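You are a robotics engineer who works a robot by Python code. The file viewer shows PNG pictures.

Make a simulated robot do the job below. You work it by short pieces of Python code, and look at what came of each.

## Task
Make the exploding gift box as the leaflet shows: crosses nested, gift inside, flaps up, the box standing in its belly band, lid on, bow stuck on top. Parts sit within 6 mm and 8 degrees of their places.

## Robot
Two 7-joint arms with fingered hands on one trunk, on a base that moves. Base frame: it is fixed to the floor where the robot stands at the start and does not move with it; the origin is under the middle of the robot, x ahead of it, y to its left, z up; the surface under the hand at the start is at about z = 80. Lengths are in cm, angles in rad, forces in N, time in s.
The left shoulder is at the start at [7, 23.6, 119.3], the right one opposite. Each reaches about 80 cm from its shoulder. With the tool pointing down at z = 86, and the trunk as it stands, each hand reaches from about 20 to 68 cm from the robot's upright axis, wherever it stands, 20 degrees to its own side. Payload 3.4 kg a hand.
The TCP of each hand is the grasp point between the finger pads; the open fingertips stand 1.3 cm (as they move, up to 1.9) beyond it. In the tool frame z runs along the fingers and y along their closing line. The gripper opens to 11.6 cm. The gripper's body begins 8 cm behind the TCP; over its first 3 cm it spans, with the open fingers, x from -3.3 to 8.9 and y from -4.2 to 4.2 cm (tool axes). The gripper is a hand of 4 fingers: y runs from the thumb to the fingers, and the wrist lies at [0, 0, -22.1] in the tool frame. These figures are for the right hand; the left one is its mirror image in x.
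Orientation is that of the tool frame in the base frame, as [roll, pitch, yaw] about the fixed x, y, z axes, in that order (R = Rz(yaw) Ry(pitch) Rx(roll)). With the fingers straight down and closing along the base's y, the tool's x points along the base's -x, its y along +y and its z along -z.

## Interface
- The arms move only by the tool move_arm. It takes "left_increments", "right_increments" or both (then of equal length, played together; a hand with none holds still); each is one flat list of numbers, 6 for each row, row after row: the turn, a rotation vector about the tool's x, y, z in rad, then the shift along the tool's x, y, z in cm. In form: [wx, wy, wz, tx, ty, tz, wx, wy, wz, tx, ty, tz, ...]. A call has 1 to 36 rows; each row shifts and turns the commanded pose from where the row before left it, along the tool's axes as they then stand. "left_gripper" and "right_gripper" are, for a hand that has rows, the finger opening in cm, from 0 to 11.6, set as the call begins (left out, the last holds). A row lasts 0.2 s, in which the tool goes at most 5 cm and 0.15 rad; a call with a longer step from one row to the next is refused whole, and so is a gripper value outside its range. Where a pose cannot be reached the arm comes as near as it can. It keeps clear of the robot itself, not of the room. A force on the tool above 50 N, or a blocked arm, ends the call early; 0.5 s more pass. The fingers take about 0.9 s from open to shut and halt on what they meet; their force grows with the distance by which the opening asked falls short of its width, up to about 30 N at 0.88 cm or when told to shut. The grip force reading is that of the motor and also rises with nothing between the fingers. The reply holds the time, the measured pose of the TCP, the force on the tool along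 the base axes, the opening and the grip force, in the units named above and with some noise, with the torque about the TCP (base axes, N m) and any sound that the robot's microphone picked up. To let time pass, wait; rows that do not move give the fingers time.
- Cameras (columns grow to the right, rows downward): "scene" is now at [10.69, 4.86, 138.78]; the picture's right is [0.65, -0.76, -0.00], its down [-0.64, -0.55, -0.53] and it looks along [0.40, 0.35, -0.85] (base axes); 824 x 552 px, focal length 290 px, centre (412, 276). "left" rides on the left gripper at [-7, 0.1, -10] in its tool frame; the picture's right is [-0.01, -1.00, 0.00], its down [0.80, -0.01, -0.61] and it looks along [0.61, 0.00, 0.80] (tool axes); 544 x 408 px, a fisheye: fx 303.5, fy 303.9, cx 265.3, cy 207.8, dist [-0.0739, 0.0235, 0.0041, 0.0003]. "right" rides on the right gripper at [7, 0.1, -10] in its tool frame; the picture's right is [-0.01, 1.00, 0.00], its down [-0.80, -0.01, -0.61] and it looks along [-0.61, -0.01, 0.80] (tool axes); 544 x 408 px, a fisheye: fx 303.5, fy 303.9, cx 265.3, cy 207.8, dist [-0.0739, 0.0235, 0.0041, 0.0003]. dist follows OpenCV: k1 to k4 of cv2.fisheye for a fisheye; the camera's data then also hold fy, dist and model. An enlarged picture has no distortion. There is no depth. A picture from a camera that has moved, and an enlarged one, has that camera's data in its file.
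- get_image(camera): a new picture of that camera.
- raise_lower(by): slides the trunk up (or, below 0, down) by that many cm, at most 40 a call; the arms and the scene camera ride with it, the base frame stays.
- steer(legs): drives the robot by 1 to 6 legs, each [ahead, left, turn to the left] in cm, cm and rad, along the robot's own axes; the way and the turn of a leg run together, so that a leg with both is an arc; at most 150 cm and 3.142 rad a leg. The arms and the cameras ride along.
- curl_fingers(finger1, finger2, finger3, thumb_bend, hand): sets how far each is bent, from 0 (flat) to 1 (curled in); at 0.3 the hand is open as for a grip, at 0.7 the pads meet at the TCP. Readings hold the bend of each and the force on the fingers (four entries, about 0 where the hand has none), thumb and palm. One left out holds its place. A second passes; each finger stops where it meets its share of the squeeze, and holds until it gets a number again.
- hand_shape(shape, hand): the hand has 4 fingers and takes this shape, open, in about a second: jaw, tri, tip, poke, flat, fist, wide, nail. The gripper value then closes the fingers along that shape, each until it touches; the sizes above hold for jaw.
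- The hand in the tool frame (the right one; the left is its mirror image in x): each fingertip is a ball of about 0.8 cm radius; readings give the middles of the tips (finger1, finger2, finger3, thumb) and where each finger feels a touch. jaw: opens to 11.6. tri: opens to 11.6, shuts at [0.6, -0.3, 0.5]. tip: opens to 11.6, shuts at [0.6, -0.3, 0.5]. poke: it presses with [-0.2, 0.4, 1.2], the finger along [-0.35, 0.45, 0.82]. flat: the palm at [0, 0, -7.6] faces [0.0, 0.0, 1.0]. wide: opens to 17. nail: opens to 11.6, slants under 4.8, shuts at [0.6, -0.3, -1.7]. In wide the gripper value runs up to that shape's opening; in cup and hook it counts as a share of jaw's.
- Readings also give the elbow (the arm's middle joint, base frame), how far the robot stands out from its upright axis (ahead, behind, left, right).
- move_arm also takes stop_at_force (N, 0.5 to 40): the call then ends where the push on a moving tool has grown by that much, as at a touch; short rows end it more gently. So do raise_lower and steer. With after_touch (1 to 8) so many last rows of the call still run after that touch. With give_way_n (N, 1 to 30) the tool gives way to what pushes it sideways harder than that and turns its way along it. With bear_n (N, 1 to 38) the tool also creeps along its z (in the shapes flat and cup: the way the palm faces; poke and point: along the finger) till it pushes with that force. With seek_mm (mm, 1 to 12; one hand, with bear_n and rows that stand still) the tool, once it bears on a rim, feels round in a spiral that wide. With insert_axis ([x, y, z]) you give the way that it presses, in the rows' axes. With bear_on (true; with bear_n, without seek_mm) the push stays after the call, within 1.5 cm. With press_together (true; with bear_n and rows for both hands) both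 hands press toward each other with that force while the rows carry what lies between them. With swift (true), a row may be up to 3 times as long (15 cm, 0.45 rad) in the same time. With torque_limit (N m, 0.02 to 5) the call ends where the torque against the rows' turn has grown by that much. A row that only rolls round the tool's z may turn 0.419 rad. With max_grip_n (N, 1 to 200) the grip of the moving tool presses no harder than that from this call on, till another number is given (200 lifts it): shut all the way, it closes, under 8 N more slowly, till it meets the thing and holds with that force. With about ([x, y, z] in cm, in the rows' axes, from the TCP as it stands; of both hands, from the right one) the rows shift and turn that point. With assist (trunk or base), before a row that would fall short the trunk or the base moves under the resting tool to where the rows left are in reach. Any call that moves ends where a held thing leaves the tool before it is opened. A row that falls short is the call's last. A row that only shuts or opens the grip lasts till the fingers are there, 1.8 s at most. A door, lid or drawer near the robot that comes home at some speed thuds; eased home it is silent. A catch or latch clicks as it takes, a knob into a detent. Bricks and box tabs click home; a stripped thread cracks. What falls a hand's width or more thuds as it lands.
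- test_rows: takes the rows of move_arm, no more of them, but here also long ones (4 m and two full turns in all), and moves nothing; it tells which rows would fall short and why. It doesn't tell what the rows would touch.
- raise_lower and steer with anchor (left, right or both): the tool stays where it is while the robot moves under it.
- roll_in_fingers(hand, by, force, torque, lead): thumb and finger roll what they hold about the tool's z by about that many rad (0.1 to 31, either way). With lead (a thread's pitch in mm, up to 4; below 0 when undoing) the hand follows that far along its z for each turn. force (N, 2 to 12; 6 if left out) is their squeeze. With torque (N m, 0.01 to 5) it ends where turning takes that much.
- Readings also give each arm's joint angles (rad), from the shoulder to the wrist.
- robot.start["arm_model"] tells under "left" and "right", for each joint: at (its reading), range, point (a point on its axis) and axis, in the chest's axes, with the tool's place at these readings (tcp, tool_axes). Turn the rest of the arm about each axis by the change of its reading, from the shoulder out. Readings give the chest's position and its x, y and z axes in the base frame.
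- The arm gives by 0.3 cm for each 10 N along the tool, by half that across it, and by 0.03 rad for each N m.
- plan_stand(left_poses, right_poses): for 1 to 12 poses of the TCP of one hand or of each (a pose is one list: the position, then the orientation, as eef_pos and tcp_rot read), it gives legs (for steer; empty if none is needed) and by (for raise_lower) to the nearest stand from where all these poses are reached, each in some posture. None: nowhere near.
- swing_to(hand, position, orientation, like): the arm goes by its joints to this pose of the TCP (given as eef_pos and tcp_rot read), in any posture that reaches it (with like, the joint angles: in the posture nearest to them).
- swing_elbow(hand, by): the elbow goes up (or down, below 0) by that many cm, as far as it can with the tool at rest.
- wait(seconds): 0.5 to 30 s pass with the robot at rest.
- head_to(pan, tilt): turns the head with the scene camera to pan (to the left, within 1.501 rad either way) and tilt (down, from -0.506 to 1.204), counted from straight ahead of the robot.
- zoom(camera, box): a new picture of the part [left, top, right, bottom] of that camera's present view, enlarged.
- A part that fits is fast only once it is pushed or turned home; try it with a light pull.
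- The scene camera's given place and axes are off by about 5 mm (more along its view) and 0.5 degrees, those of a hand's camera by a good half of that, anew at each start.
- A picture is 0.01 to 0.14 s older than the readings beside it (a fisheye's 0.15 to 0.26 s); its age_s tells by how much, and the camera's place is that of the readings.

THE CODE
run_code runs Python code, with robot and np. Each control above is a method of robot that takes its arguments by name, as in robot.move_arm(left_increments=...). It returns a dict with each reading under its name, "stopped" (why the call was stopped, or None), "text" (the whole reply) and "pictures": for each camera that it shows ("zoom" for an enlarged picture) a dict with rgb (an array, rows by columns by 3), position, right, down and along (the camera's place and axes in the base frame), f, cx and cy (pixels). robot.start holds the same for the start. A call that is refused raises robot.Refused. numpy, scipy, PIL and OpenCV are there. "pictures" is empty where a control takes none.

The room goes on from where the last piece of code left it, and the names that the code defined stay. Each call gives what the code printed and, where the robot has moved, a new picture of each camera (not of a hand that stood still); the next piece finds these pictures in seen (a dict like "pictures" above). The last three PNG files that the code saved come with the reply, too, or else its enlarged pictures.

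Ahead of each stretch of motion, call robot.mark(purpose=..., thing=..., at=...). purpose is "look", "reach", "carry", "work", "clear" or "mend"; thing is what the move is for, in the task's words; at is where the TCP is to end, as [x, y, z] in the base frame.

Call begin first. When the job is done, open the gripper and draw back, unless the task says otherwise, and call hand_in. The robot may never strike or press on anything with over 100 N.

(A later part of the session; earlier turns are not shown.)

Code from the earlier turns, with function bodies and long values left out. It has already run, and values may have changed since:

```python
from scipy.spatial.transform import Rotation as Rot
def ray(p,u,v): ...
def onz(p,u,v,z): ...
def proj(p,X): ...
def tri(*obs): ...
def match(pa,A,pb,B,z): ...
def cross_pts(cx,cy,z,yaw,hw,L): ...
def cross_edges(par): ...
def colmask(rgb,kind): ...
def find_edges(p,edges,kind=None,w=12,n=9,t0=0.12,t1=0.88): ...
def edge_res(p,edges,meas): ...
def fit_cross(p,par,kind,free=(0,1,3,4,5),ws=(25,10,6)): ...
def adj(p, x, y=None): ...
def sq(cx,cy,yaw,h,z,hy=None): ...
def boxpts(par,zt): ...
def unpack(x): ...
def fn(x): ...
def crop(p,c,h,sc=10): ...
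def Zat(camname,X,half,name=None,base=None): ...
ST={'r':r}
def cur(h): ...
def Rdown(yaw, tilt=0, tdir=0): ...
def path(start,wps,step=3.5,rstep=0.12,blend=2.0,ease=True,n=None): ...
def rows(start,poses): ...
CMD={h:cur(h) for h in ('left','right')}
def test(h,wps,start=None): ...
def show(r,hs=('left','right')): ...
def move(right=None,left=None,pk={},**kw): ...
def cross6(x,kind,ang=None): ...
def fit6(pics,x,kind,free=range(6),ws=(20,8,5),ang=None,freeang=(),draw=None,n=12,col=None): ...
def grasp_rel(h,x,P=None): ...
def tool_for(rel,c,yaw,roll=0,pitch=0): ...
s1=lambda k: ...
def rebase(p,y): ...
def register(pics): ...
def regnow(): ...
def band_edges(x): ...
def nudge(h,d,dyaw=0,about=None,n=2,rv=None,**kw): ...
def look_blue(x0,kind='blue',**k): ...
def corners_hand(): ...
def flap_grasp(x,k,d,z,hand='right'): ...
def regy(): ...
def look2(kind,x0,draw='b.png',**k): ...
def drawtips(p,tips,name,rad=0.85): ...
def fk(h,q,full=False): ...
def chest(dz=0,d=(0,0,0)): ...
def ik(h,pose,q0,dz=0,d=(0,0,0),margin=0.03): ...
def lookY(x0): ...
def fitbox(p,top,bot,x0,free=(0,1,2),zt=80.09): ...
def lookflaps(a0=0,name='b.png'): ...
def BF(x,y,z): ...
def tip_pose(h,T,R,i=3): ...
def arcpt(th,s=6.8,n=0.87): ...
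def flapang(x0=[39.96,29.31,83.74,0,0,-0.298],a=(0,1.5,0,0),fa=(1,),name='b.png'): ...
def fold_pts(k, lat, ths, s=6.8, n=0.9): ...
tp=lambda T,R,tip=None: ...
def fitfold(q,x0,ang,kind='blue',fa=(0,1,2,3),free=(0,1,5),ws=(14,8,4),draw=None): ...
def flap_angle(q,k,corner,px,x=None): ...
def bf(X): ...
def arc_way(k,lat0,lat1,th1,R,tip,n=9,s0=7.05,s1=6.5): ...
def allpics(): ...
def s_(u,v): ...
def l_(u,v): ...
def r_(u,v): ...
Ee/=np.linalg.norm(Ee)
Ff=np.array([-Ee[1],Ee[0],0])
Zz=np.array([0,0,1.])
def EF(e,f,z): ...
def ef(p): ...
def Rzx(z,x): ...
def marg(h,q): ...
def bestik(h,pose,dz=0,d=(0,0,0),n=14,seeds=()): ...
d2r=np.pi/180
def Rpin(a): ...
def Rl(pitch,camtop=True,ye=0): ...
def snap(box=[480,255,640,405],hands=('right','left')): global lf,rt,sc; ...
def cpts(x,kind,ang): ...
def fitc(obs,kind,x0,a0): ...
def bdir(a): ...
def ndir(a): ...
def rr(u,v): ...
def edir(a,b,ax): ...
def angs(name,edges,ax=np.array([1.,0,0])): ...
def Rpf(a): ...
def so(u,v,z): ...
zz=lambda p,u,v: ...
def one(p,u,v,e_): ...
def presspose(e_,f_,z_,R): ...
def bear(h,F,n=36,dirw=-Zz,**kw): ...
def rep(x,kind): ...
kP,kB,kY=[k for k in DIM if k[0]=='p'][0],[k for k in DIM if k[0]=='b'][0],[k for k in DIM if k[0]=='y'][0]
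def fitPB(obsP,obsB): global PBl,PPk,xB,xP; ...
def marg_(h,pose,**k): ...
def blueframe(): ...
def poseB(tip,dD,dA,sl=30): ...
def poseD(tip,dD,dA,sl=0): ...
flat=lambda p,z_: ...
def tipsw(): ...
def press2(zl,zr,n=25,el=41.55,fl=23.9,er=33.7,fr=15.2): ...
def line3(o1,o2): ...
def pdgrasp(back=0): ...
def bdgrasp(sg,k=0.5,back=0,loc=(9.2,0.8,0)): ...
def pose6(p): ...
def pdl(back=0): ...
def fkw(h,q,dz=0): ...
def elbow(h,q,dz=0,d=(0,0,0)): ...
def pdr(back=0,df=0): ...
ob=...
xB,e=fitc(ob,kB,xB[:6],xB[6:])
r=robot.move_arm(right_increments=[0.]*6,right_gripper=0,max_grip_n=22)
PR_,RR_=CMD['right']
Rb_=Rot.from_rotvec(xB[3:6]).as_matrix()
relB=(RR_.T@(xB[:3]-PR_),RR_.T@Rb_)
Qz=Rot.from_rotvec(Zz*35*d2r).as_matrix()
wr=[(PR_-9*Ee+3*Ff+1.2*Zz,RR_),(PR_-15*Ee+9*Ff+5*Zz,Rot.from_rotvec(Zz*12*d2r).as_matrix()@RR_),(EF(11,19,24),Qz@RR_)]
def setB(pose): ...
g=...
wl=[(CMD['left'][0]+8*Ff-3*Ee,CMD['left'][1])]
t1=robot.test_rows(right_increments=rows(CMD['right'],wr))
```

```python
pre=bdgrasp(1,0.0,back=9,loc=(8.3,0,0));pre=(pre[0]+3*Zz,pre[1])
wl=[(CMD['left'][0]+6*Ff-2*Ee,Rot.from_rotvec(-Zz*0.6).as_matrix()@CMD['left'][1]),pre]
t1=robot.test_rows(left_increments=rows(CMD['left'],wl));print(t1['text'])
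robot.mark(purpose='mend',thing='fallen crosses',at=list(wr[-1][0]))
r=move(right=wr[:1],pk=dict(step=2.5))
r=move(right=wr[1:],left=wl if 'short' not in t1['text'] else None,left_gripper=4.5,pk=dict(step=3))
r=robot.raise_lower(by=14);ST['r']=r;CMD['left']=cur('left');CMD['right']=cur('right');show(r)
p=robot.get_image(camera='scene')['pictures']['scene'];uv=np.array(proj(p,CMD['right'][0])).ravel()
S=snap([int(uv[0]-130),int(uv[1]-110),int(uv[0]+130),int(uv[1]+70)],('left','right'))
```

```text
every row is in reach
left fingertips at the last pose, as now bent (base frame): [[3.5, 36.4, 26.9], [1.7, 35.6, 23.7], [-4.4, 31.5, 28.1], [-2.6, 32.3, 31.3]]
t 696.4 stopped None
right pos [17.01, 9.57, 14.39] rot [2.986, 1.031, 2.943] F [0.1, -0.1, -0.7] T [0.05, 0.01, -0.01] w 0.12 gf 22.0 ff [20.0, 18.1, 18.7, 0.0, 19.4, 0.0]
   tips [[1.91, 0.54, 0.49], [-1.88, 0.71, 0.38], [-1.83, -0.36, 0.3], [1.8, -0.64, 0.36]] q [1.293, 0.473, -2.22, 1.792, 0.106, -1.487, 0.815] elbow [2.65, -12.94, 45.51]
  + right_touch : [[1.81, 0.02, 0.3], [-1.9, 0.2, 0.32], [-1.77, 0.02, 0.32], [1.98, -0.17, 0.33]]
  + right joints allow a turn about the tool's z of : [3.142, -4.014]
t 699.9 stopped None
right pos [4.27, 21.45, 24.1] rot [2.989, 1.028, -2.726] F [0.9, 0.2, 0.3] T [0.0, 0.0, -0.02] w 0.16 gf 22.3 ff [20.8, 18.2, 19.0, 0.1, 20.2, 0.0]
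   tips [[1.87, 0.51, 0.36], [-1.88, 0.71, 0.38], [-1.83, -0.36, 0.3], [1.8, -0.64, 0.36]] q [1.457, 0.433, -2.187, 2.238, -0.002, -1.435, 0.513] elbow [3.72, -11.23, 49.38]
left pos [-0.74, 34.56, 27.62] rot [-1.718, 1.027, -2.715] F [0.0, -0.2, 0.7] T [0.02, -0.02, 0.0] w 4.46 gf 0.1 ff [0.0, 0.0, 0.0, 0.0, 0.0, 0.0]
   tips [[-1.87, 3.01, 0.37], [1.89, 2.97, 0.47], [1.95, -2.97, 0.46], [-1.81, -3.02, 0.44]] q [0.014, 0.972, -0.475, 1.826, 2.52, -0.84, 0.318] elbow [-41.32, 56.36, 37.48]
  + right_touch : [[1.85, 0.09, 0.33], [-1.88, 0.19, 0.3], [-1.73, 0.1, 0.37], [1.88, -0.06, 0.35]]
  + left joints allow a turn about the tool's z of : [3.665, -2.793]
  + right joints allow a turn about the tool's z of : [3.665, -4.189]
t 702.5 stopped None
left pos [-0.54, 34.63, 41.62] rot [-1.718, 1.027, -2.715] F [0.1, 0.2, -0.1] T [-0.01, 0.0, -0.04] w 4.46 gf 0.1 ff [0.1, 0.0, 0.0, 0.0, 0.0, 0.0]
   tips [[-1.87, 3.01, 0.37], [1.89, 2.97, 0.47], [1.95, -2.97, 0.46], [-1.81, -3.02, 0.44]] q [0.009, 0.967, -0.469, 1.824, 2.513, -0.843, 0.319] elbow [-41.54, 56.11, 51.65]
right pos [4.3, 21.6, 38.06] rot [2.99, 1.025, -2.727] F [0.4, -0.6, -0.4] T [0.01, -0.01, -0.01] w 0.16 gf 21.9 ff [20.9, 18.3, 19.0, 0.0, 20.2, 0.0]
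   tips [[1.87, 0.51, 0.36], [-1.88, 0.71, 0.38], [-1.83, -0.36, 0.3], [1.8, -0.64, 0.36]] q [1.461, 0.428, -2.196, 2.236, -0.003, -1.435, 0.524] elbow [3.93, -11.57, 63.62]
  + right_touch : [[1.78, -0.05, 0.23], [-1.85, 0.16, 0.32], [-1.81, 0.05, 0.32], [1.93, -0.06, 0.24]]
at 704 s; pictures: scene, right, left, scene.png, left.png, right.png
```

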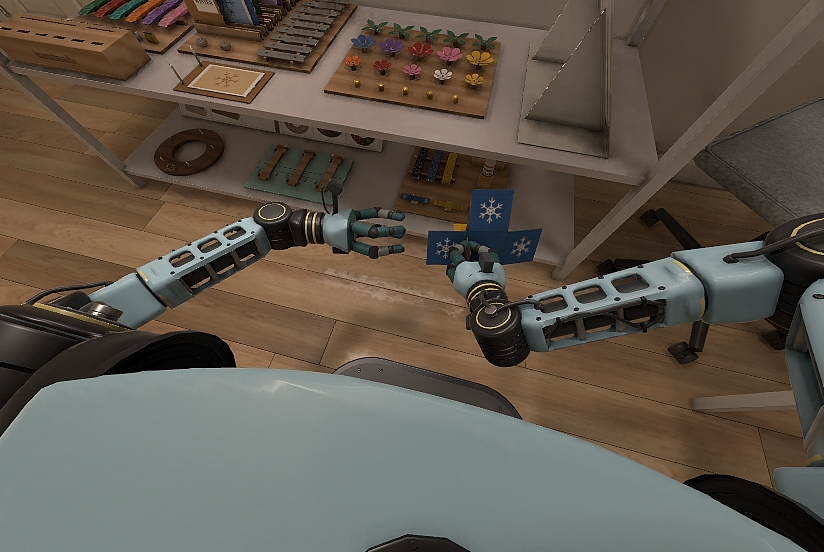

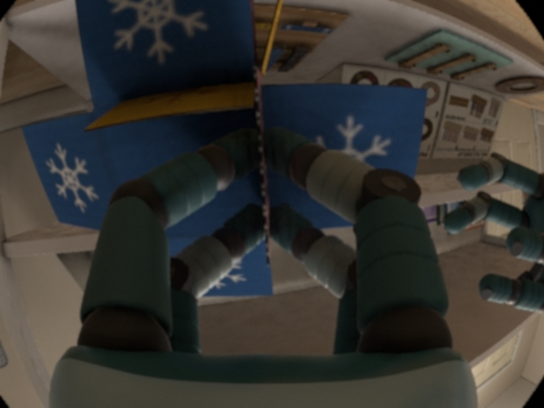

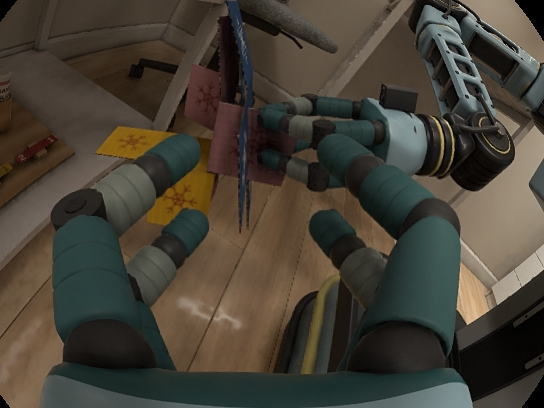

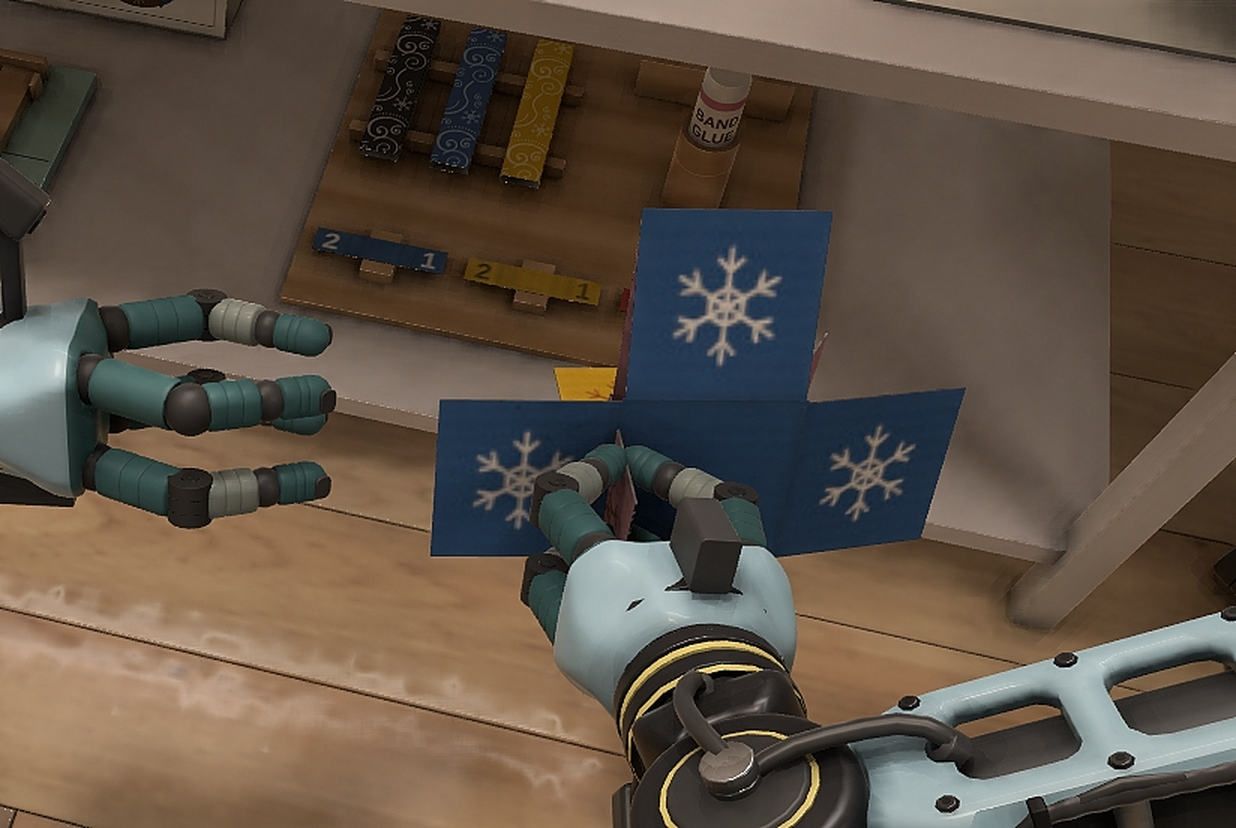

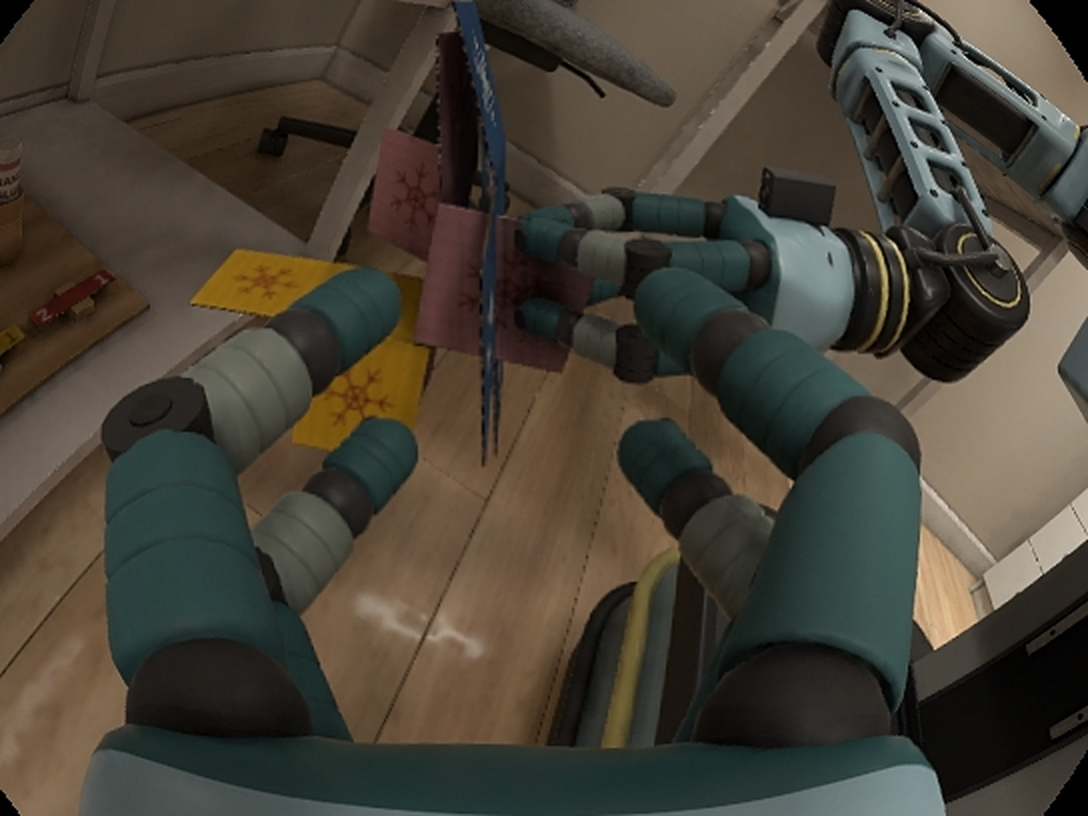

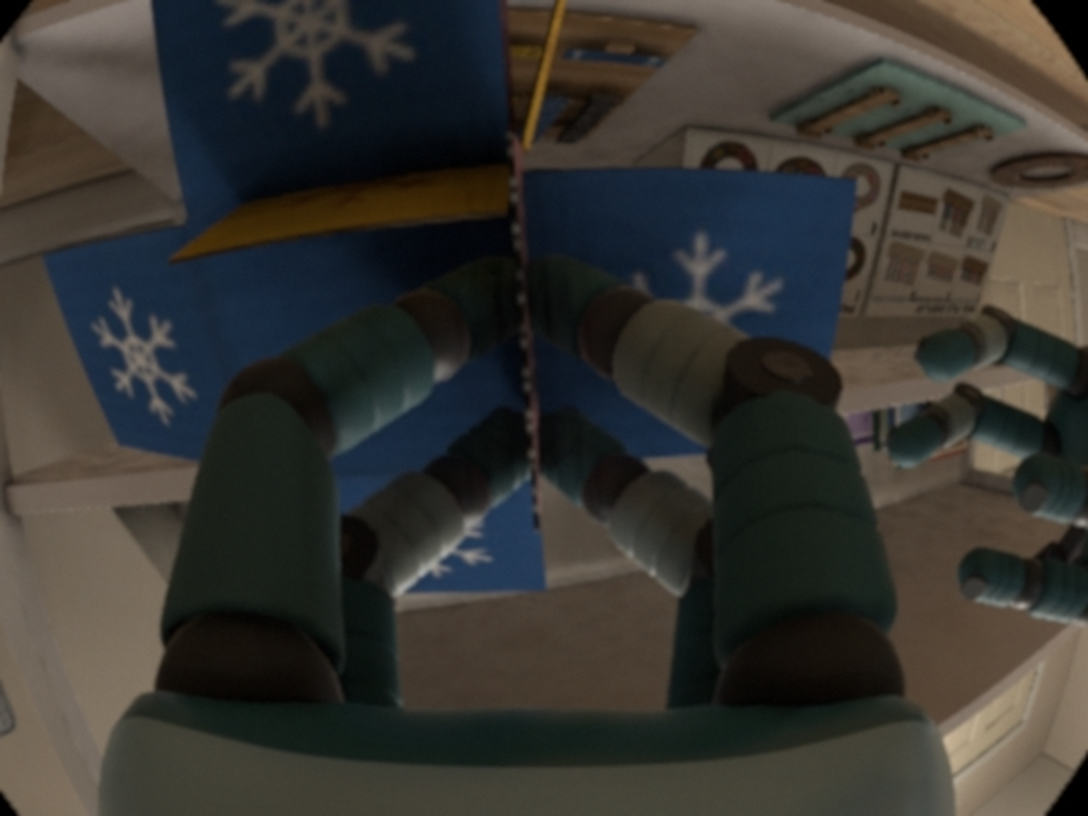

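```python
X,e=tri(s_(556,368),l_(192,302));print('YA tip',ef(X).round(1),e)
X,e=tri(s_(556,368),l_(236,251));print('YA tip',ef(X).round(1),e)
# finger link geometry (closed), from the right camera
P_,R_=cur('right')
def toolplane(ob,x0):
    o,d=ray(*ob);o=R_.T@(o-P_);d=R_.T@d;return (o+(x0-o[0])/d[0]*d).round(2)
print('DIP',toolplane(r_(612,335),1.9),'PIP',toolplane(r_(785,368),2.85),'thumbDIP',toolplane(r_(432,330),1.9),'thumbPIP',toolplane(r_(278,400),1.9))
def world_blue(al,yaw=0):
    b=np.array([.5,.5,-.5**.5]);l=np.array([-.5,1.5,.5**.5])/3**.5;Lm=np.stack([b,l,np.cross(b,l)],1)
    bw=-np.cos(al*d2r)*Ee+np.sin(al*d2r)*Zz;Wm=np.stack([bw,Ff,np.cross(bw,Ff)],1)
    return Rot.from_rotvec(Zz*yaw*d2r).as_matrix()@Wm@Lm.T
def holder(c,Rb,k=0.21,loc=(7.25,0.5,0),back=0):
    z=-np.array([k,1,0]);z=z/np.linalg.norm(z);y=np.array([0,0,-1.]);Rl=np.stack([np.cross(y,z),y,z],1)
    return c+Rb@(np.array(loc)-back*z),Rb@Rl
def anvil(c,Rb,sg,sl=45,loc=(1.5,-1.5,-5.5)):
    d=np.array([-1,1,0])/2**.5;z=d*np.sin(sl*d2r)+np.array([0,0,np.cos(sl*d2r)]);x=sg*np.array([1,1,0])/2**.5
    return c+Rb@np.array(loc),Rb@np.stack([x,np.cross(z,x),z],1)
def y2grasp(c,Rb,sg,back=0):
    z=np.array([0,0,1.]);x=sg*np.array([1.,0,0]);return c+Rb@np.array([0.2,-3.99,-2.0-back]),Rb@np.stack([x,np.cross(z,x),z],1)
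ch=ef(np.array(ST['r']['chest position']));dd_=(2-ch[0])*Ee+(14-ch[1])*Ff;dz_=130-ch[2]
cW=EF(50,12,101)
for al in (15,35,55):
    Rb=world_blue(al);print('al',al,'X',ef(Rb[:,0]).round(2),'Y',ef(Rb[:,1]).round(2),'Z',ef(Rb[:,2]).round(2))
    print('  hold',marg_('left',holder(cW,Rb),dz=dz_,d=dd_,n=6))
    for sg in (1,-1): print('  anvil',sg,marg_('right',anvil(cW,Rb,sg),dz=dz_,d=dd_,n=6),'y2',marg_('right',y2grasp(cW,Rb,sg),dz=dz_,d=dd_,n=6))
    print('  pd',marg_('right',(cW+Rb@np.array([3.99,-0.8,-2.4]),Rzx(Rb[:,2],-Rb[:,1])),dz=dz_,d=dd_,n=6))
```

```text
YA tip [25.2 22.8 28.4] [0.04, 0.04]
YA tip [22.9 22.8 32.2] [0.55, 0.55]
DIP [ 1.9   1.21 -1.52] PIP [ 2.85  3.24 -3.95] thumbDIP [ 1.9  -1.84 -1.29] thumbPIP [ 1.9  -4.03 -3.26]
al 15 X [-0.69 -0.29 -0.66] Y [-0.48  0.87  0.13] Z [ 0.53  0.41 -0.74]
  hold [(0.77, [0.67, 0.7, -1.69, 1.75, -1.69, -0.64, 1.74])]
  anvil 1 [(0.52, [-0.19, 0.14, -0.05, 1.99, -1.74, 1.03, 1.53])] y2 [(0.42, [0.87, 0.81, -1.21, 2.1, 0.68, -1.01, -0.77])]
  anvil -1 [(0.52, [0.07, 0.83, -0.61, 1.99, -1.09, 0.37, -1.77])] y2 [(0.42, [1.41, 0.84, -1.8, 2.1, -2.43, 0.79, -0.44])]
  pd [(0.3, [0.51, 0.72, -0.98, 2.21, 0.48, -1.15, -2.42])]
al 35 X [-0.88 -0.29 -0.38] Y [-0.41  0.87  0.29] Z [ 0.25  0.41 -0.88]
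  hold [(0.5, [0.63, 0.82, -1.53, 2.01, -1.02, -0.39, 1.35])]
  anvil 1 [(0.51, [0.93, 1.09, -1.47, 2.01, -0.51, 0.17, 1.48])] y2 [(0.65, [1.05, 0.72, -1.25, 1.86, 1.19, -1.15, -0.91])]
  anvil -1 [(0.51, [0.18, 0.8, -0.56, 2.01, -1.51, 0.59, -0.98])] y2 [(0.65, [1.28, 0.75, -1.52, 1.86, -1.85, 1.0, -0.85])]
  pd [(0.47, [0.74, 0.65, -0.98, 2.04, -2.17, 1.35, 0.71])]
al 55 X [-0.96 -0.29 -0.06] Y [-0.29  0.87  0.41] Z [-0.07  0.41 -0.91]
  hold [(0.36, [0.05, 0.59, -0.72, 2.16, 0.67, -0.59, -0.36])]
  anvil 1 [(0.6, [0.6, 0.93, -0.91, 1.91, 1.81, -0.62, -0.63])] y2 [(0.7, [1.59, 0.57, -1.86, 1.51, -1.18, 1.02, 2.03])]
  anvil -1 [(0.6, [0.25, 0.6, -0.41, 1.91, -1.66, 1.0, -0.59])] y2 [(0.67, [1.16, 0.57, -1.28, 1.51, -1.58, 1.34, -1.04])]
  pd [(0.77, [1.56, 0.65, -1.77, 1.74, -1.32, 1.04, 0.66])]
at 704 s; pictures: none, as the robot has not moved
```

```python
CMD['left']=cur('left');CMD['right']=cur('right')
robot.mark(purpose='mend',thing='fallen crosses',at=list(EF(48,12,104)))
r=move(right=[(CMD['right'][0]-2*Ee,CMD['right'][1])],left=[(CMD['left'][0]+5*Ff-1*Ee,CMD['left'][1])])
r=robot.raise_lower(by=40);ST['r']=r;print(r['stopped'],r['right_force'])
r=robot.raise_lower(by=132-r['chest position'][2]);ST['r']=r;print(r['stopped'],r['chest position'],r['right_gripper_force'],r['right_grip_width'])
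ch=ef(np.array(r['chest position']));dv=(0-ch[0])*Ee+(14-ch[1])*Ff
hd=r['robot x, y, heading'][2];fw=np.array([np.cos(hd),np.sin(hd),0]);lw=np.cross(Zz,fw)
r=robot.steer(legs=[[float(dv@fw),float(dv@lw),0]]);ST['r']=r;print(r['stopped'],r['robot x, y, heading'],ef(np.array(r['chest position'])))
r=robot.head_to(pan=0.0,tilt=0.85);ST['r']=r
CMD['left']=cur('left');CMD['right']=cur('right');show(r)
```

```text
t 705.8 stopped None
right pos [2.45, 20.93, 38.03] rot [2.99, 1.025, -2.727] F [0.1, 0.3, -0.4] T [0.05, 0.02, 0.01] w 0.11 gf 21.5 ff [20.4, 19.1, 20.2, 0.0, 19.4, 0.1]
   tips [[1.87, 0.51, 0.36], [-1.88, 0.71, 0.38], [-1.83, -0.36, 0.3], [1.9, -0.6, 0.35]] q [1.436, 0.412, -2.203, 2.281, -0.021, -1.504, 0.531] elbow [3.56, -11.25, 63.08]
left pos [-3.26, 38.74, 41.57] rot [-1.719, 1.027, -2.717] F [-0.4, -0.3, -0.1] T [-0.01, -0.01, 0.04] w 4.46 gf 0.1 ff [0.1, 0.0, 0.1, 0.1, 0.1, 0.0]
   tips [[-1.87, 3.01, 0.37], [1.89, 2.97, 0.47], [1.95, -2.97, 0.46], [-1.81, -3.02, 0.44]] q [-0.164, 0.979, -0.248, 1.796, 2.515, -0.991, 0.312] elbow [-44.13, 55.91, 52.06]
  + right_touch : [[1.82, -0.01, 0.34], [-1.86, 0.22, 0.22], [-1.71, 0.1, 0.31], [1.89, -0.16, 0.38]]
  + left joints allow a turn about the tool's z of : [3.665, -2.793]
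  + right joints allow a turn about the tool's z of : [4.363, -4.189]
None [0.5, 0.4, 0.0]
None [-36.71, 10.29, 132.29] 21.4 0.11
None [-4.9, 12.69, 0.307] [ -0.16  13.82 132.22]
t 738.6 stopped None
left pos [29.19, 41.46, 105.72] rot [-1.715, 1.026, -2.721] F [0.2, -0.5, -0.1] T [-0.01, 0.02, -0.02] w 4.46 gf 0.0 ff [0.1, 0.0, 0.0, 0.0, 0.1, 0.0]
   tips [[-1.87, 3.01, 0.37], [1.89, 2.97, 0.47], [1.95, -2.97, 0.46], [-1.81, -3.02, 0.44]] q [-0.173, 0.972, -0.236, 1.799, 2.506, -0.995, 0.319] elbow [-11.62, 58.93, 116.01]
right pos [34.78, 23.67, 102.11] rot [2.989, 1.027, -2.732] F [0.2, 0.6, -0.3] T [0.03, 0.01, -0.03] w 0.08 gf 22.2 ff [21.0, 18.2, 18.7, 0.0, 20.3, 0.0]
   tips [[1.94, 0.52, 0.28], [-1.85, 0.68, 0.3], [-1.83, -0.36, 0.3], [1.94, -0.6, 0.28]] q [1.438, 0.412, -2.206, 2.283, -0.023, -1.508, 0.534] elbow [36.25, -8.39, 126.97]
  + right_touch : [[1.78, 0.08, 0.25], [-1.9, 0.2, 0.29], [-1.82, 0.13, 0.32], [1.84, -0.11, 0.28]]
at 739 s; pictures: scene, right, left
```

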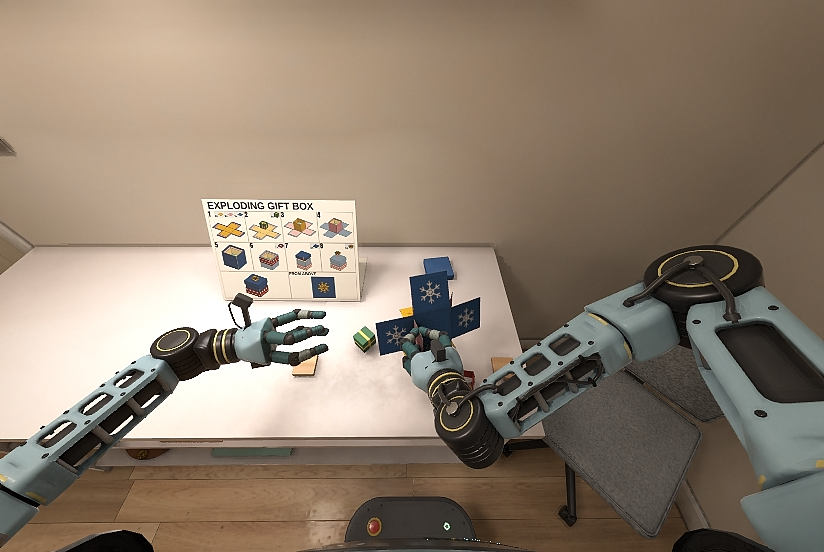

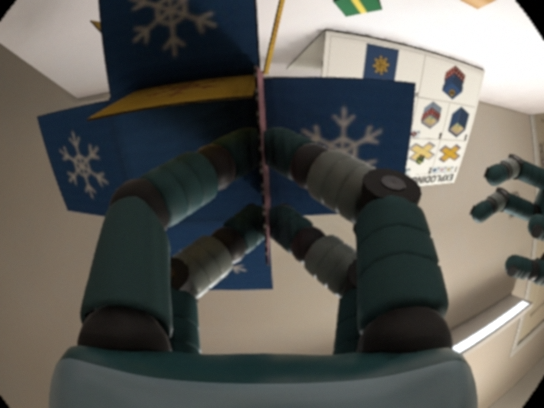

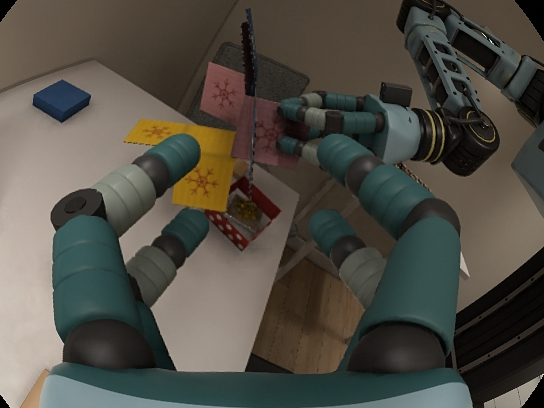

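```python
Rb=world_blue(55);cW=EF(52,11,103)
Rr=Rb@relB[1].T;Pr=cW-Rr@relB[0]
pre=holder(cW-0.8*Rb[:,2]*-1,Rb,back=9)
wr=[(Pr,Rr)];wl=[pre]
t1=robot.test_rows(left_increments=rows(CMD['left'],wl),right_increments=rows(CMD['right'],wr));print(t1['text'])
if 'short' not in t1['text']:
    robot.mark(purpose='mend',thing='interlinked crosses',at=list(Pr))
    r=move(left=wl,right=wr,left_gripper=2.6,pk=dict(rstep=0.11))
    p=robot.get_image(camera='scene')['pictures']['scene'];uv=np.array(proj(p,cW)).ravel()
    BX=[int(uv[0]-110),int(uv[1]-75),int(uv[0]+110),int(uv[1]+85)];S=snap(BX,('left','right'))
```

```text
every row is in reach
left fingertips at the last pose, as now bent (base frame): [[32.6, 26.1, 107.8], [35.2, 28.8, 108.3], [34.1, 31.0, 102.9], [31.6, 28.3, 102.3]]
right fingertips at the last pose, as now bent (base frame): [[44.2, 21.7, 103.5], [42.0, 24.4, 105.1], [42.8, 25.0, 105.1], [45.0, 22.4, 103.6]]
t 748.5 stopped None
right pos [43.74, 23.28, 104.69] rot [-3.075, 0.426, -0.926] F [0.3, -0.2, 0.2] T [-0.01, 0.0, 0.01] w 0.14 gf 22.1 ff [19.9, 18.0, 18.4, 0.0, 19.3, 0.0]
   tips [[1.84, 0.44, 0.33], [-1.85, 0.68, 0.3], [-1.83, -0.36, 0.3], [1.94, -0.6, 0.28]] q [1.733, 0.532, -2.021, 1.539, 2.115, -0.941, -2.712] elbow [36.12, -11.3, 135.04]
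left pos [33.04, 28.91, 105.63] rot [1.972, -0.141, 0.815] F [-0.2, 0.3, 0.4] T [-0.01, 0.0, 0.02] w 2.56 gf 0.0 ff [0.0, 0.0, 0.0, 0.0, 0.0, 0.0]
   tips [[-1.93, 2.04, 0.5], [1.85, 2.14, 0.52], [1.88, -2.13, 0.55], [-1.8, -2.1, 0.5]] q [-0.037, 0.86, -0.565, 2.3, 0.894, -0.518, -0.393] elbow [-9.43, 57.09, 113.04]
  + right_touch : [[1.83, 0.05, 0.34], [-1.91, 0.19, 0.32], [-1.78, 0.08, 0.38], [1.91, -0.14, 0.3]]
  + left joints allow a turn about the tool's z of : [5.061, -3.491]
  + right joints allow a turn about the tool's z of : [6.109, -0.349]
at 750 s; pictures: scene, right, left, scene.png, left.png, right.png
```

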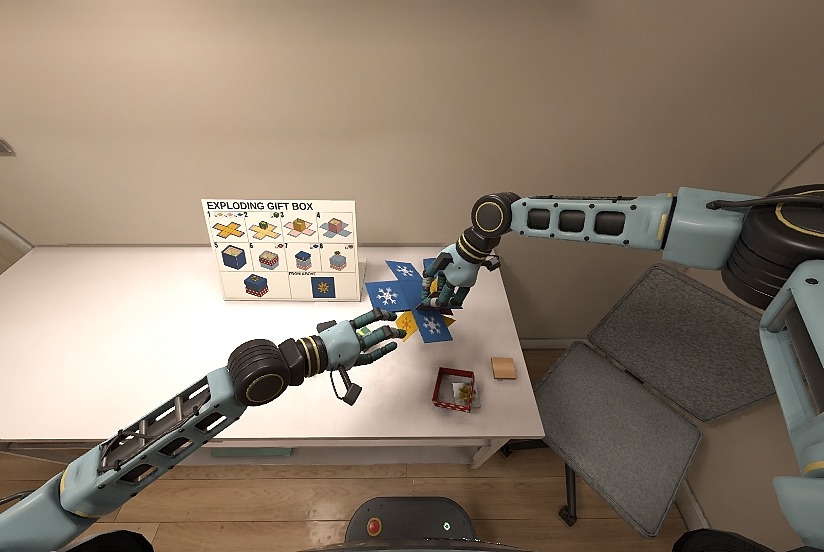

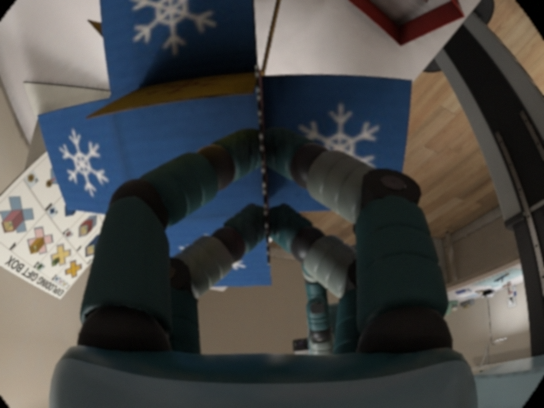

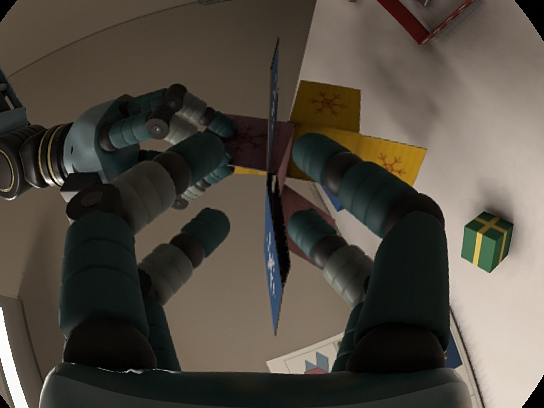

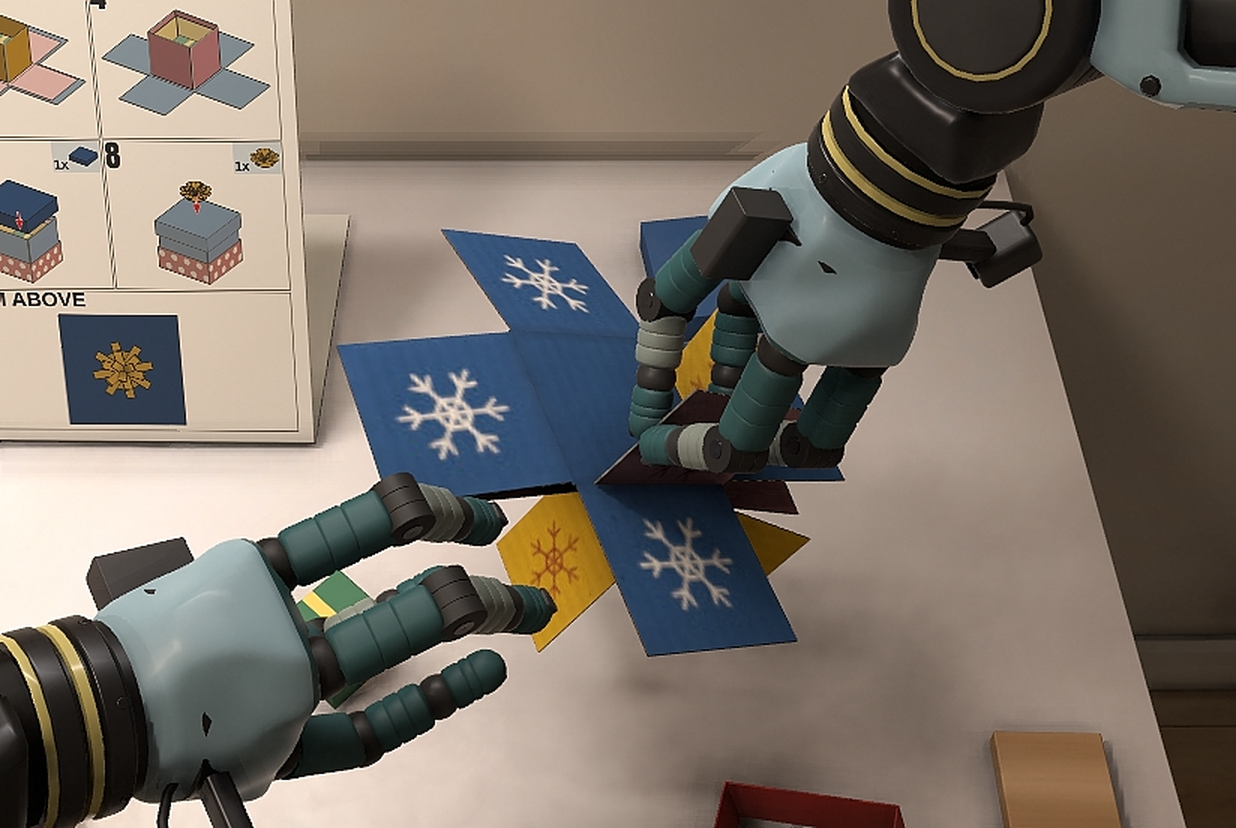

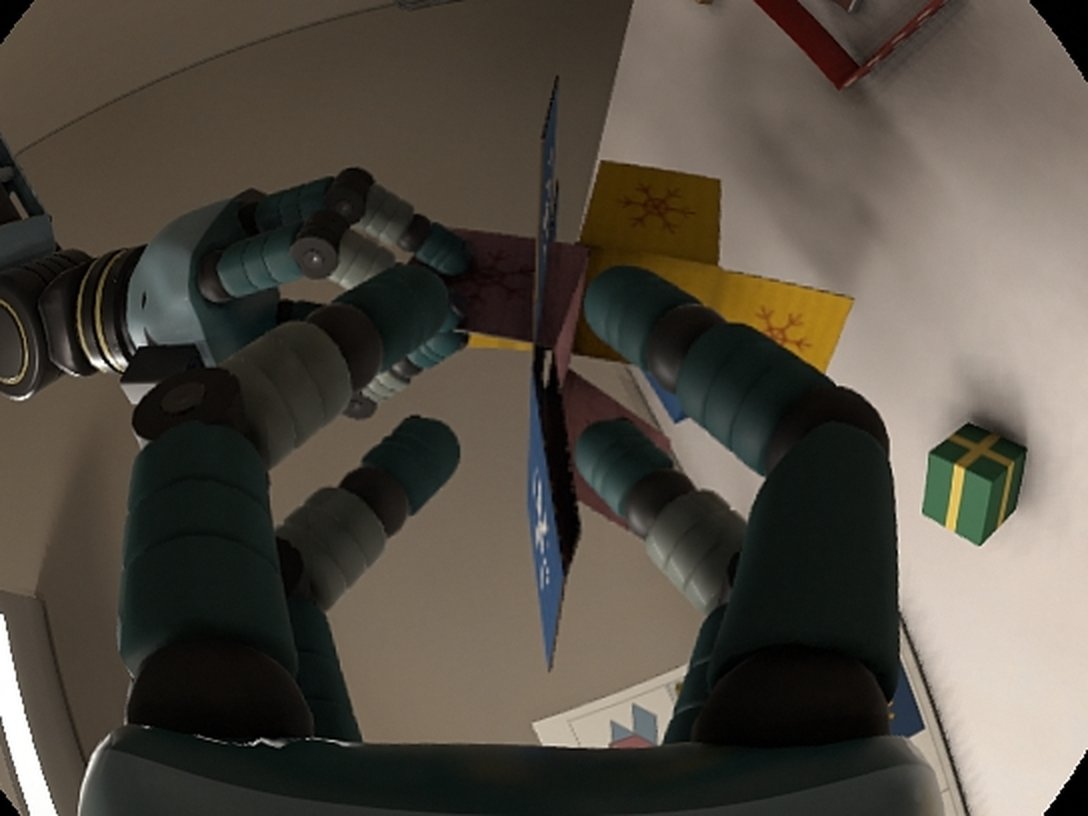

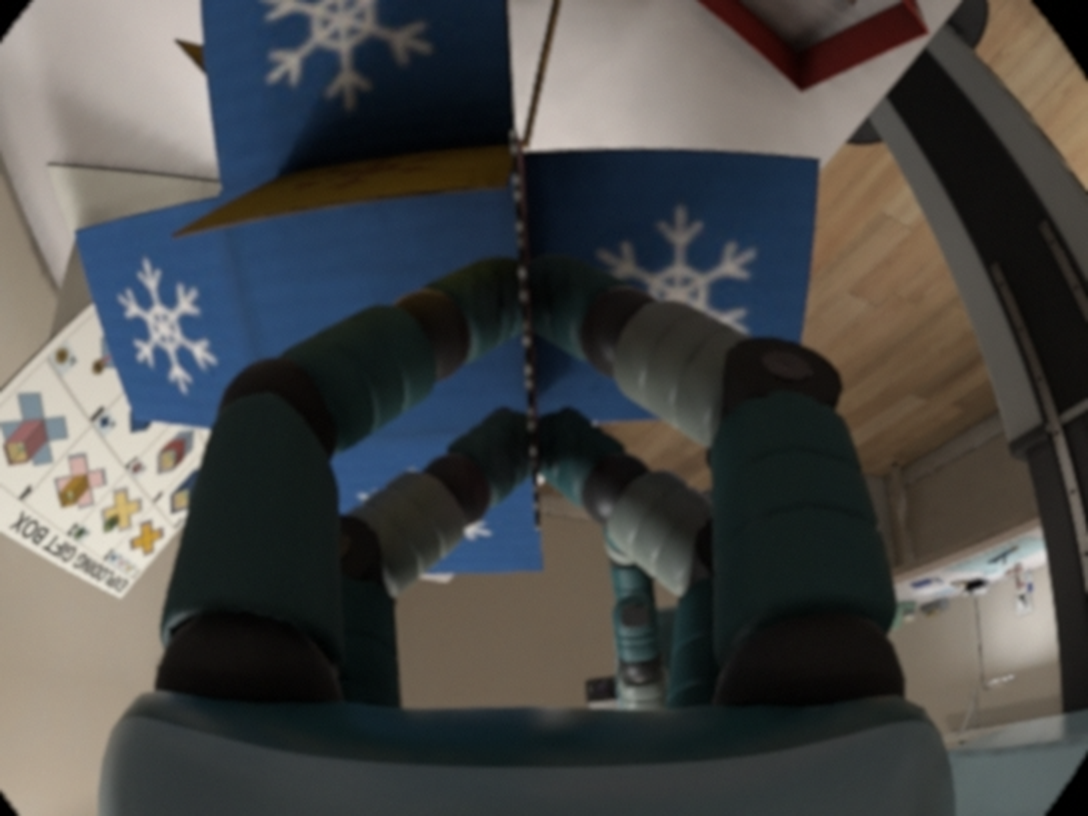

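```python
ob={'AtD':[l_(580,535)],'AtB':[s_(337,346),l_(550,671)],'DtA':[s_(648,656),l_(557,76)],'DtC':[s_(797,641),l_(542,137),r_(818,158)],'CtD':[s_(845,480)],'BtA':[s_(441,230),r_(135,420)],'BtC':[s_(576,243),r_(77,231)],'AhD':[s_(575,484),l_(535,346)],'AhB':[s_(510,332)],'DhC':[r_(526,154)]}
del ob['AtD']
xB[:3]=cW;xB[3:6]=Rot.from_matrix(Rb).as_rotvec()
xB,e=fitc(ob,kB,xB[:6],xB[6:]);print(np.abs(e).max(1));PBl=rep(xB,kB)
def locB(p): return Rot.from_rotvec(xB[3:6]).as_matrix().T@(p-xB[:3])
def tipsB():
  for h in ('left','right'):
    P_,R_=cur(h);print(h,[locB(P_+R_@np.array(t)).round(1).tolist() for t in ST['r'][h+'_fingertips']])
tipsB()
def onB(ob,ax,val):
    Rb_=Rot.from_rotvec(xB[3:6]).as_matrix();o,d=ray(*ob);o=locB(o);d=Rb_.T@d;return (o+(val-o[ax])/d[ax]*d).round(2)
print('PD tipA',onB(s_(697,391),0,3.99),'slotA',onB(s_(597,484),0,3.99),'hingeC',onB(l_(587,246),0,3.99),'hingeA',onB(l_(572,350),0,3.99))
print('Y2 tipB',onB(r_(173,236),1,-3.99),'tipD',onB(r_(514,187),1,-3.99))
```

```text
[0.07 0.09 0.13 1.76 0.08 2.32 0.02 0.01 0.14 0.03 0.07 0.25 0.08 0.72 0.07 0.3 ]
blue c [ 52.33  10.9  101.58] n [-0.06  0.47 -0.88] D [-0.94 -0.32 -0.11] ang DABC [-1. 10. 16.  3.]
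   {'DhC': [49.9, 6.4, 99.4], 'DhA': [47.3, 12.8, 103.0], 'BhC': [57.4, 9.0, 100.2], 'BhA': [54.8, 15.4, 103.8], 'DtC': [42.5, 3.9, 98.6], 'DtA': [40.0, 10.2, 102.2], 'CtD': [52.6, 0.2, 95.4], 'CtB': [59.9, 2.7, 96.2]}
left [[10.5, 10.0, -2.2], [6.8, 10.6, -2.1], [6.9, 10.3, 2.1], [10.5, 9.7, 2.0]]
right [[4.4, -1.6, -3.7], [4.4, 2.1, -3.5], [3.4, 2.0, -3.4], [3.3, -1.7, -3.7]]
PD tipA [ 3.99  1.94 -6.42] slotA [ 3.99  2.91 -0.11] hingeC [ 3.99 -4.2   1.8 ] hingeA [3.99 3.07 1.24]
Y2 tipB [-2.82 -3.99 -3.94] tipD [ 4.02 -3.99 -4.44]
at 750 s; pictures: none, as the robot has not moved
```

```python
ob['DtA']=[s_(648,656),l_(542,137)];ob['DtC']=[s_(797,641),l_(557,76),r_(818,158)]
xB,e=fitc(ob,kB,xB[:6],xB[6:]);print(np.abs(e).max(1));PBl=rep(xB,kB);tipsB()
print('PD tipA',onB(s_(697,391),0,3.99),'slotA',onB(s_(597,484),0,3.99),'hingeC',onB(l_(587,246),0,3.99),'hingeA',onB(l_(572,350),0,3.99))
print('Y2 tipB',onB(r_(173,236),1,-3.99),'tipD',onB(r_(514,187),1,-3.99))
for nm,o_ in dict(PDtipA=(s_(697,391),r_(539,528)),Y2tipB=(r_(173,236),s_(715,314)),P2tipD=(s_(799,514),l_(580,243)),PCD=(l_(587,246),s_(728,503))).items():
    X,e=tri(*o_);print(nm,locB(X).round(2),e)
```

```text
[0.07 0.07 0.1  0.11 0.09 0.03 0.01 0.03 0.1  0.06 0.15 0.17 0.06 0.7  0.1  0.27]
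blue c [ 52.31  10.92 101.5 ] n [-0.07  0.49 -0.87] D [-0.94 -0.32 -0.11] ang DABC [-1. 12. 15.  0.]
   {'DhC': [49.8, 6.5, 99.2], 'DhA': [47.3, 12.8, 103.0], 'BhC': [57.3, 9.1, 100.0], 'BhA': [54.8, 15.3, 103.8], 'DtC': [42.5, 3.9, 98.5], 'DtA': [40.0, 10.2, 102.3], 'CtD': [52.6, 0.2, 95.4], 'CtB': [59.8, 2.6, 96.2]}
left [[10.5, 10.0, -2.0], [6.8, 10.6, -2.0], [6.9, 10.2, 2.3], [10.5, 9.7, 2.1]]
right [[4.3, -1.5, -3.8], [4.4, 2.2, -3.5], [3.4, 2.1, -3.5], [3.3, -1.6, -3.8]]
PD tipA [ 3.99  2.1  -6.48] slotA [ 3.99  2.94 -0.15] hingeC [ 3.99 -4.18  1.64] hingeA [3.99 3.07 1.22]
Y2 tipB [-2.48 -3.99 -4.67] tipD [ 3.99 -3.99 -5.11]
PDtipA [ 3.96  1.95 -6.34] [0.07, 0.07]
Y2tipB [-2.55 -3.95 -4.08] [0.27, 0.27]
P2tipD [ 3.5  -8.39  1.33] [1.56, 1.56]
PCD [ 3.62 -5.47  1.68] [0.32, 0.32]
at 750 s; pictures: none, as the robot has not moved
```

```python
Rb_=Rot.from_rotvec(xB[3:6]).as_matrix();cB=xB[:3]+0.1*Rb_[:,2]
g=holder(cB,Rb_,loc=(7.7,1.0,0))
wl=[holder(cB,Rb_,loc=(7.7,1.0,0),back=4.5),g]
robot.mark(purpose='mend',thing='blue cross',at=list(g[0]))
r=move(left=wl,left_gripper=2.0,pk=dict(step=2.5))
if np.linalg.norm(cur('left')[0]-g[0])<1.5:
    r=robot.move_arm(left_increments=[0.]*6,left_gripper=0,max_grip_n=22);ST['r']=r;show(r,('left',))
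    if r['left_gripper_force']>15 and min(r['left_finger forces'][i] for i in (0,1,2,4))>5:
        PR_,RR_=CMD['right']
        ps=path(CMD['right'],[(PR_-7*RR_[:,2],RR_),(EF(44,-12,112),Rzx(-Zz+0.3*Ff+0.4*Ee,RR_[:,0]+0.8*RR_[:,1]))])
        r=robot.move_arm(right_increments=[0.]*12+list(rows(CMD['right'],ps)),right_gripper=3);ST['r']=r;CMD['right']=ps[-1];show(r)
S=snap(BX,('left','right'))
```

```text
t 752.1 stopped None
left pos [39.4, 22.92, 101.16] rot [2.053, -0.208, 0.836] F [-0.8, 0.1, 0.7] T [0.0, 0.0, -0.01] w 1.97 gf 0.1 ff [0.0, 0.0, 0.0, 0.0, 0.1, 0.0]
   tips [[-1.98, 1.8, 0.46], [1.89, 1.81, 0.38], [1.84, -1.62, 0.45], [-1.74, -1.75, 0.47]] q [0.124, 0.464, -0.733, 2.035, 0.543, -0.688, -0.353] elbow [-3.29, 49.45, 107.55]
  + right_touch : [[1.83, -0.01, 0.25], [-1.9, 0.16, 0.31], [-1.83, 0.07, 0.31], [1.95, -0.1, 0.24]]
  + left joints allow a turn about the tool's z of : [5.061, -1.745]
t 753.7 stopped None
left pos [39.4, 22.92, 101.13] rot [2.053, -0.206, 0.836] F [-1.0, -0.8, -0.6] T [0.11, 0.23, -0.14] w 0.0 gf 22.0 ff [16.7, 16.7, 17.1, 0.0, 21.9, 0.0]
   tips [[-1.89, 0.53, 0.37], [1.9, 0.42, 0.28], [1.92, -0.7, 0.4], [-1.78, -0.58, 0.39]] q [0.126, 0.464, -0.733, 2.033, 0.545, -0.689, -0.353] elbow [-3.29, 49.45, 107.55]
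  + left_mean force : [-0.08, -0.14, 0.09]
  + left_touch : [[-1.96, -0.04, 0.43], [1.8, -0.14, 0.38], [1.87, -0.3, 0.37], [-1.81, -0.09, 0.4]]
  + right_mean force : [0.11, -0.06, 0.23]
  + right_touch : [[1.86, 0.01, 0.4], [-1.86, 0.17, 0.28], [-1.84, 0.06, 0.28], [1.82, -0.07, 0.31]]
  + left joints allow a turn about the tool's z of : [5.061, -1.745]
t 758.6 stopped None
left pos [39.39, 22.93, 101.19] rot [2.053, -0.208, 0.836] F [1.1, 0.1, 0.1] T [0.05, -0.02, -0.04] w 0.0 gf 22.5 ff [20.5, 20.2, 18.0, 0.0, 22.9, 0.0]
   tips [[-1.89, 0.53, 0.37], [1.9, 0.42, 0.28], [1.85, -0.65, 0.4], [-1.89, -0.52, 0.37]] q [0.117, 0.454, -0.723, 2.032, 0.55, -0.695, -0.368] elbow [-3.29, 48.9, 107.24]
right pos [45.42, 2.58, 112.25] rot [-2.92, 0.411, -1.649] F [-0.1, -0.7, 0.9] T [0.03, -0.03, 0.0] w 2.94 gf 0.1 ff [0.1, 0.0, 0.0, 0.0, 0.0, 0.1]
   tips [[1.85, 2.33, 0.57], [-1.9, 2.37, 0.54], [-1.93, -2.32, 0.41], [1.72, -2.33, 0.48]] q [2.091, 1.422, -2.119, 2.225, 1.555, -1.038, -1.92] elbow [22.77, -31.15, 134.16]
  + left_touch : [[-1.9, 0.0, 0.43], [1.85, -0.03, 0.29], [1.94, -0.12, 0.38], [-1.82, 0.0, 0.41]]
  + right joints allow a turn about the tool's z of : [4.887, -1.047]
at 760 s; pictures: scene, right, left, scene.png, left.png, right.png
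```

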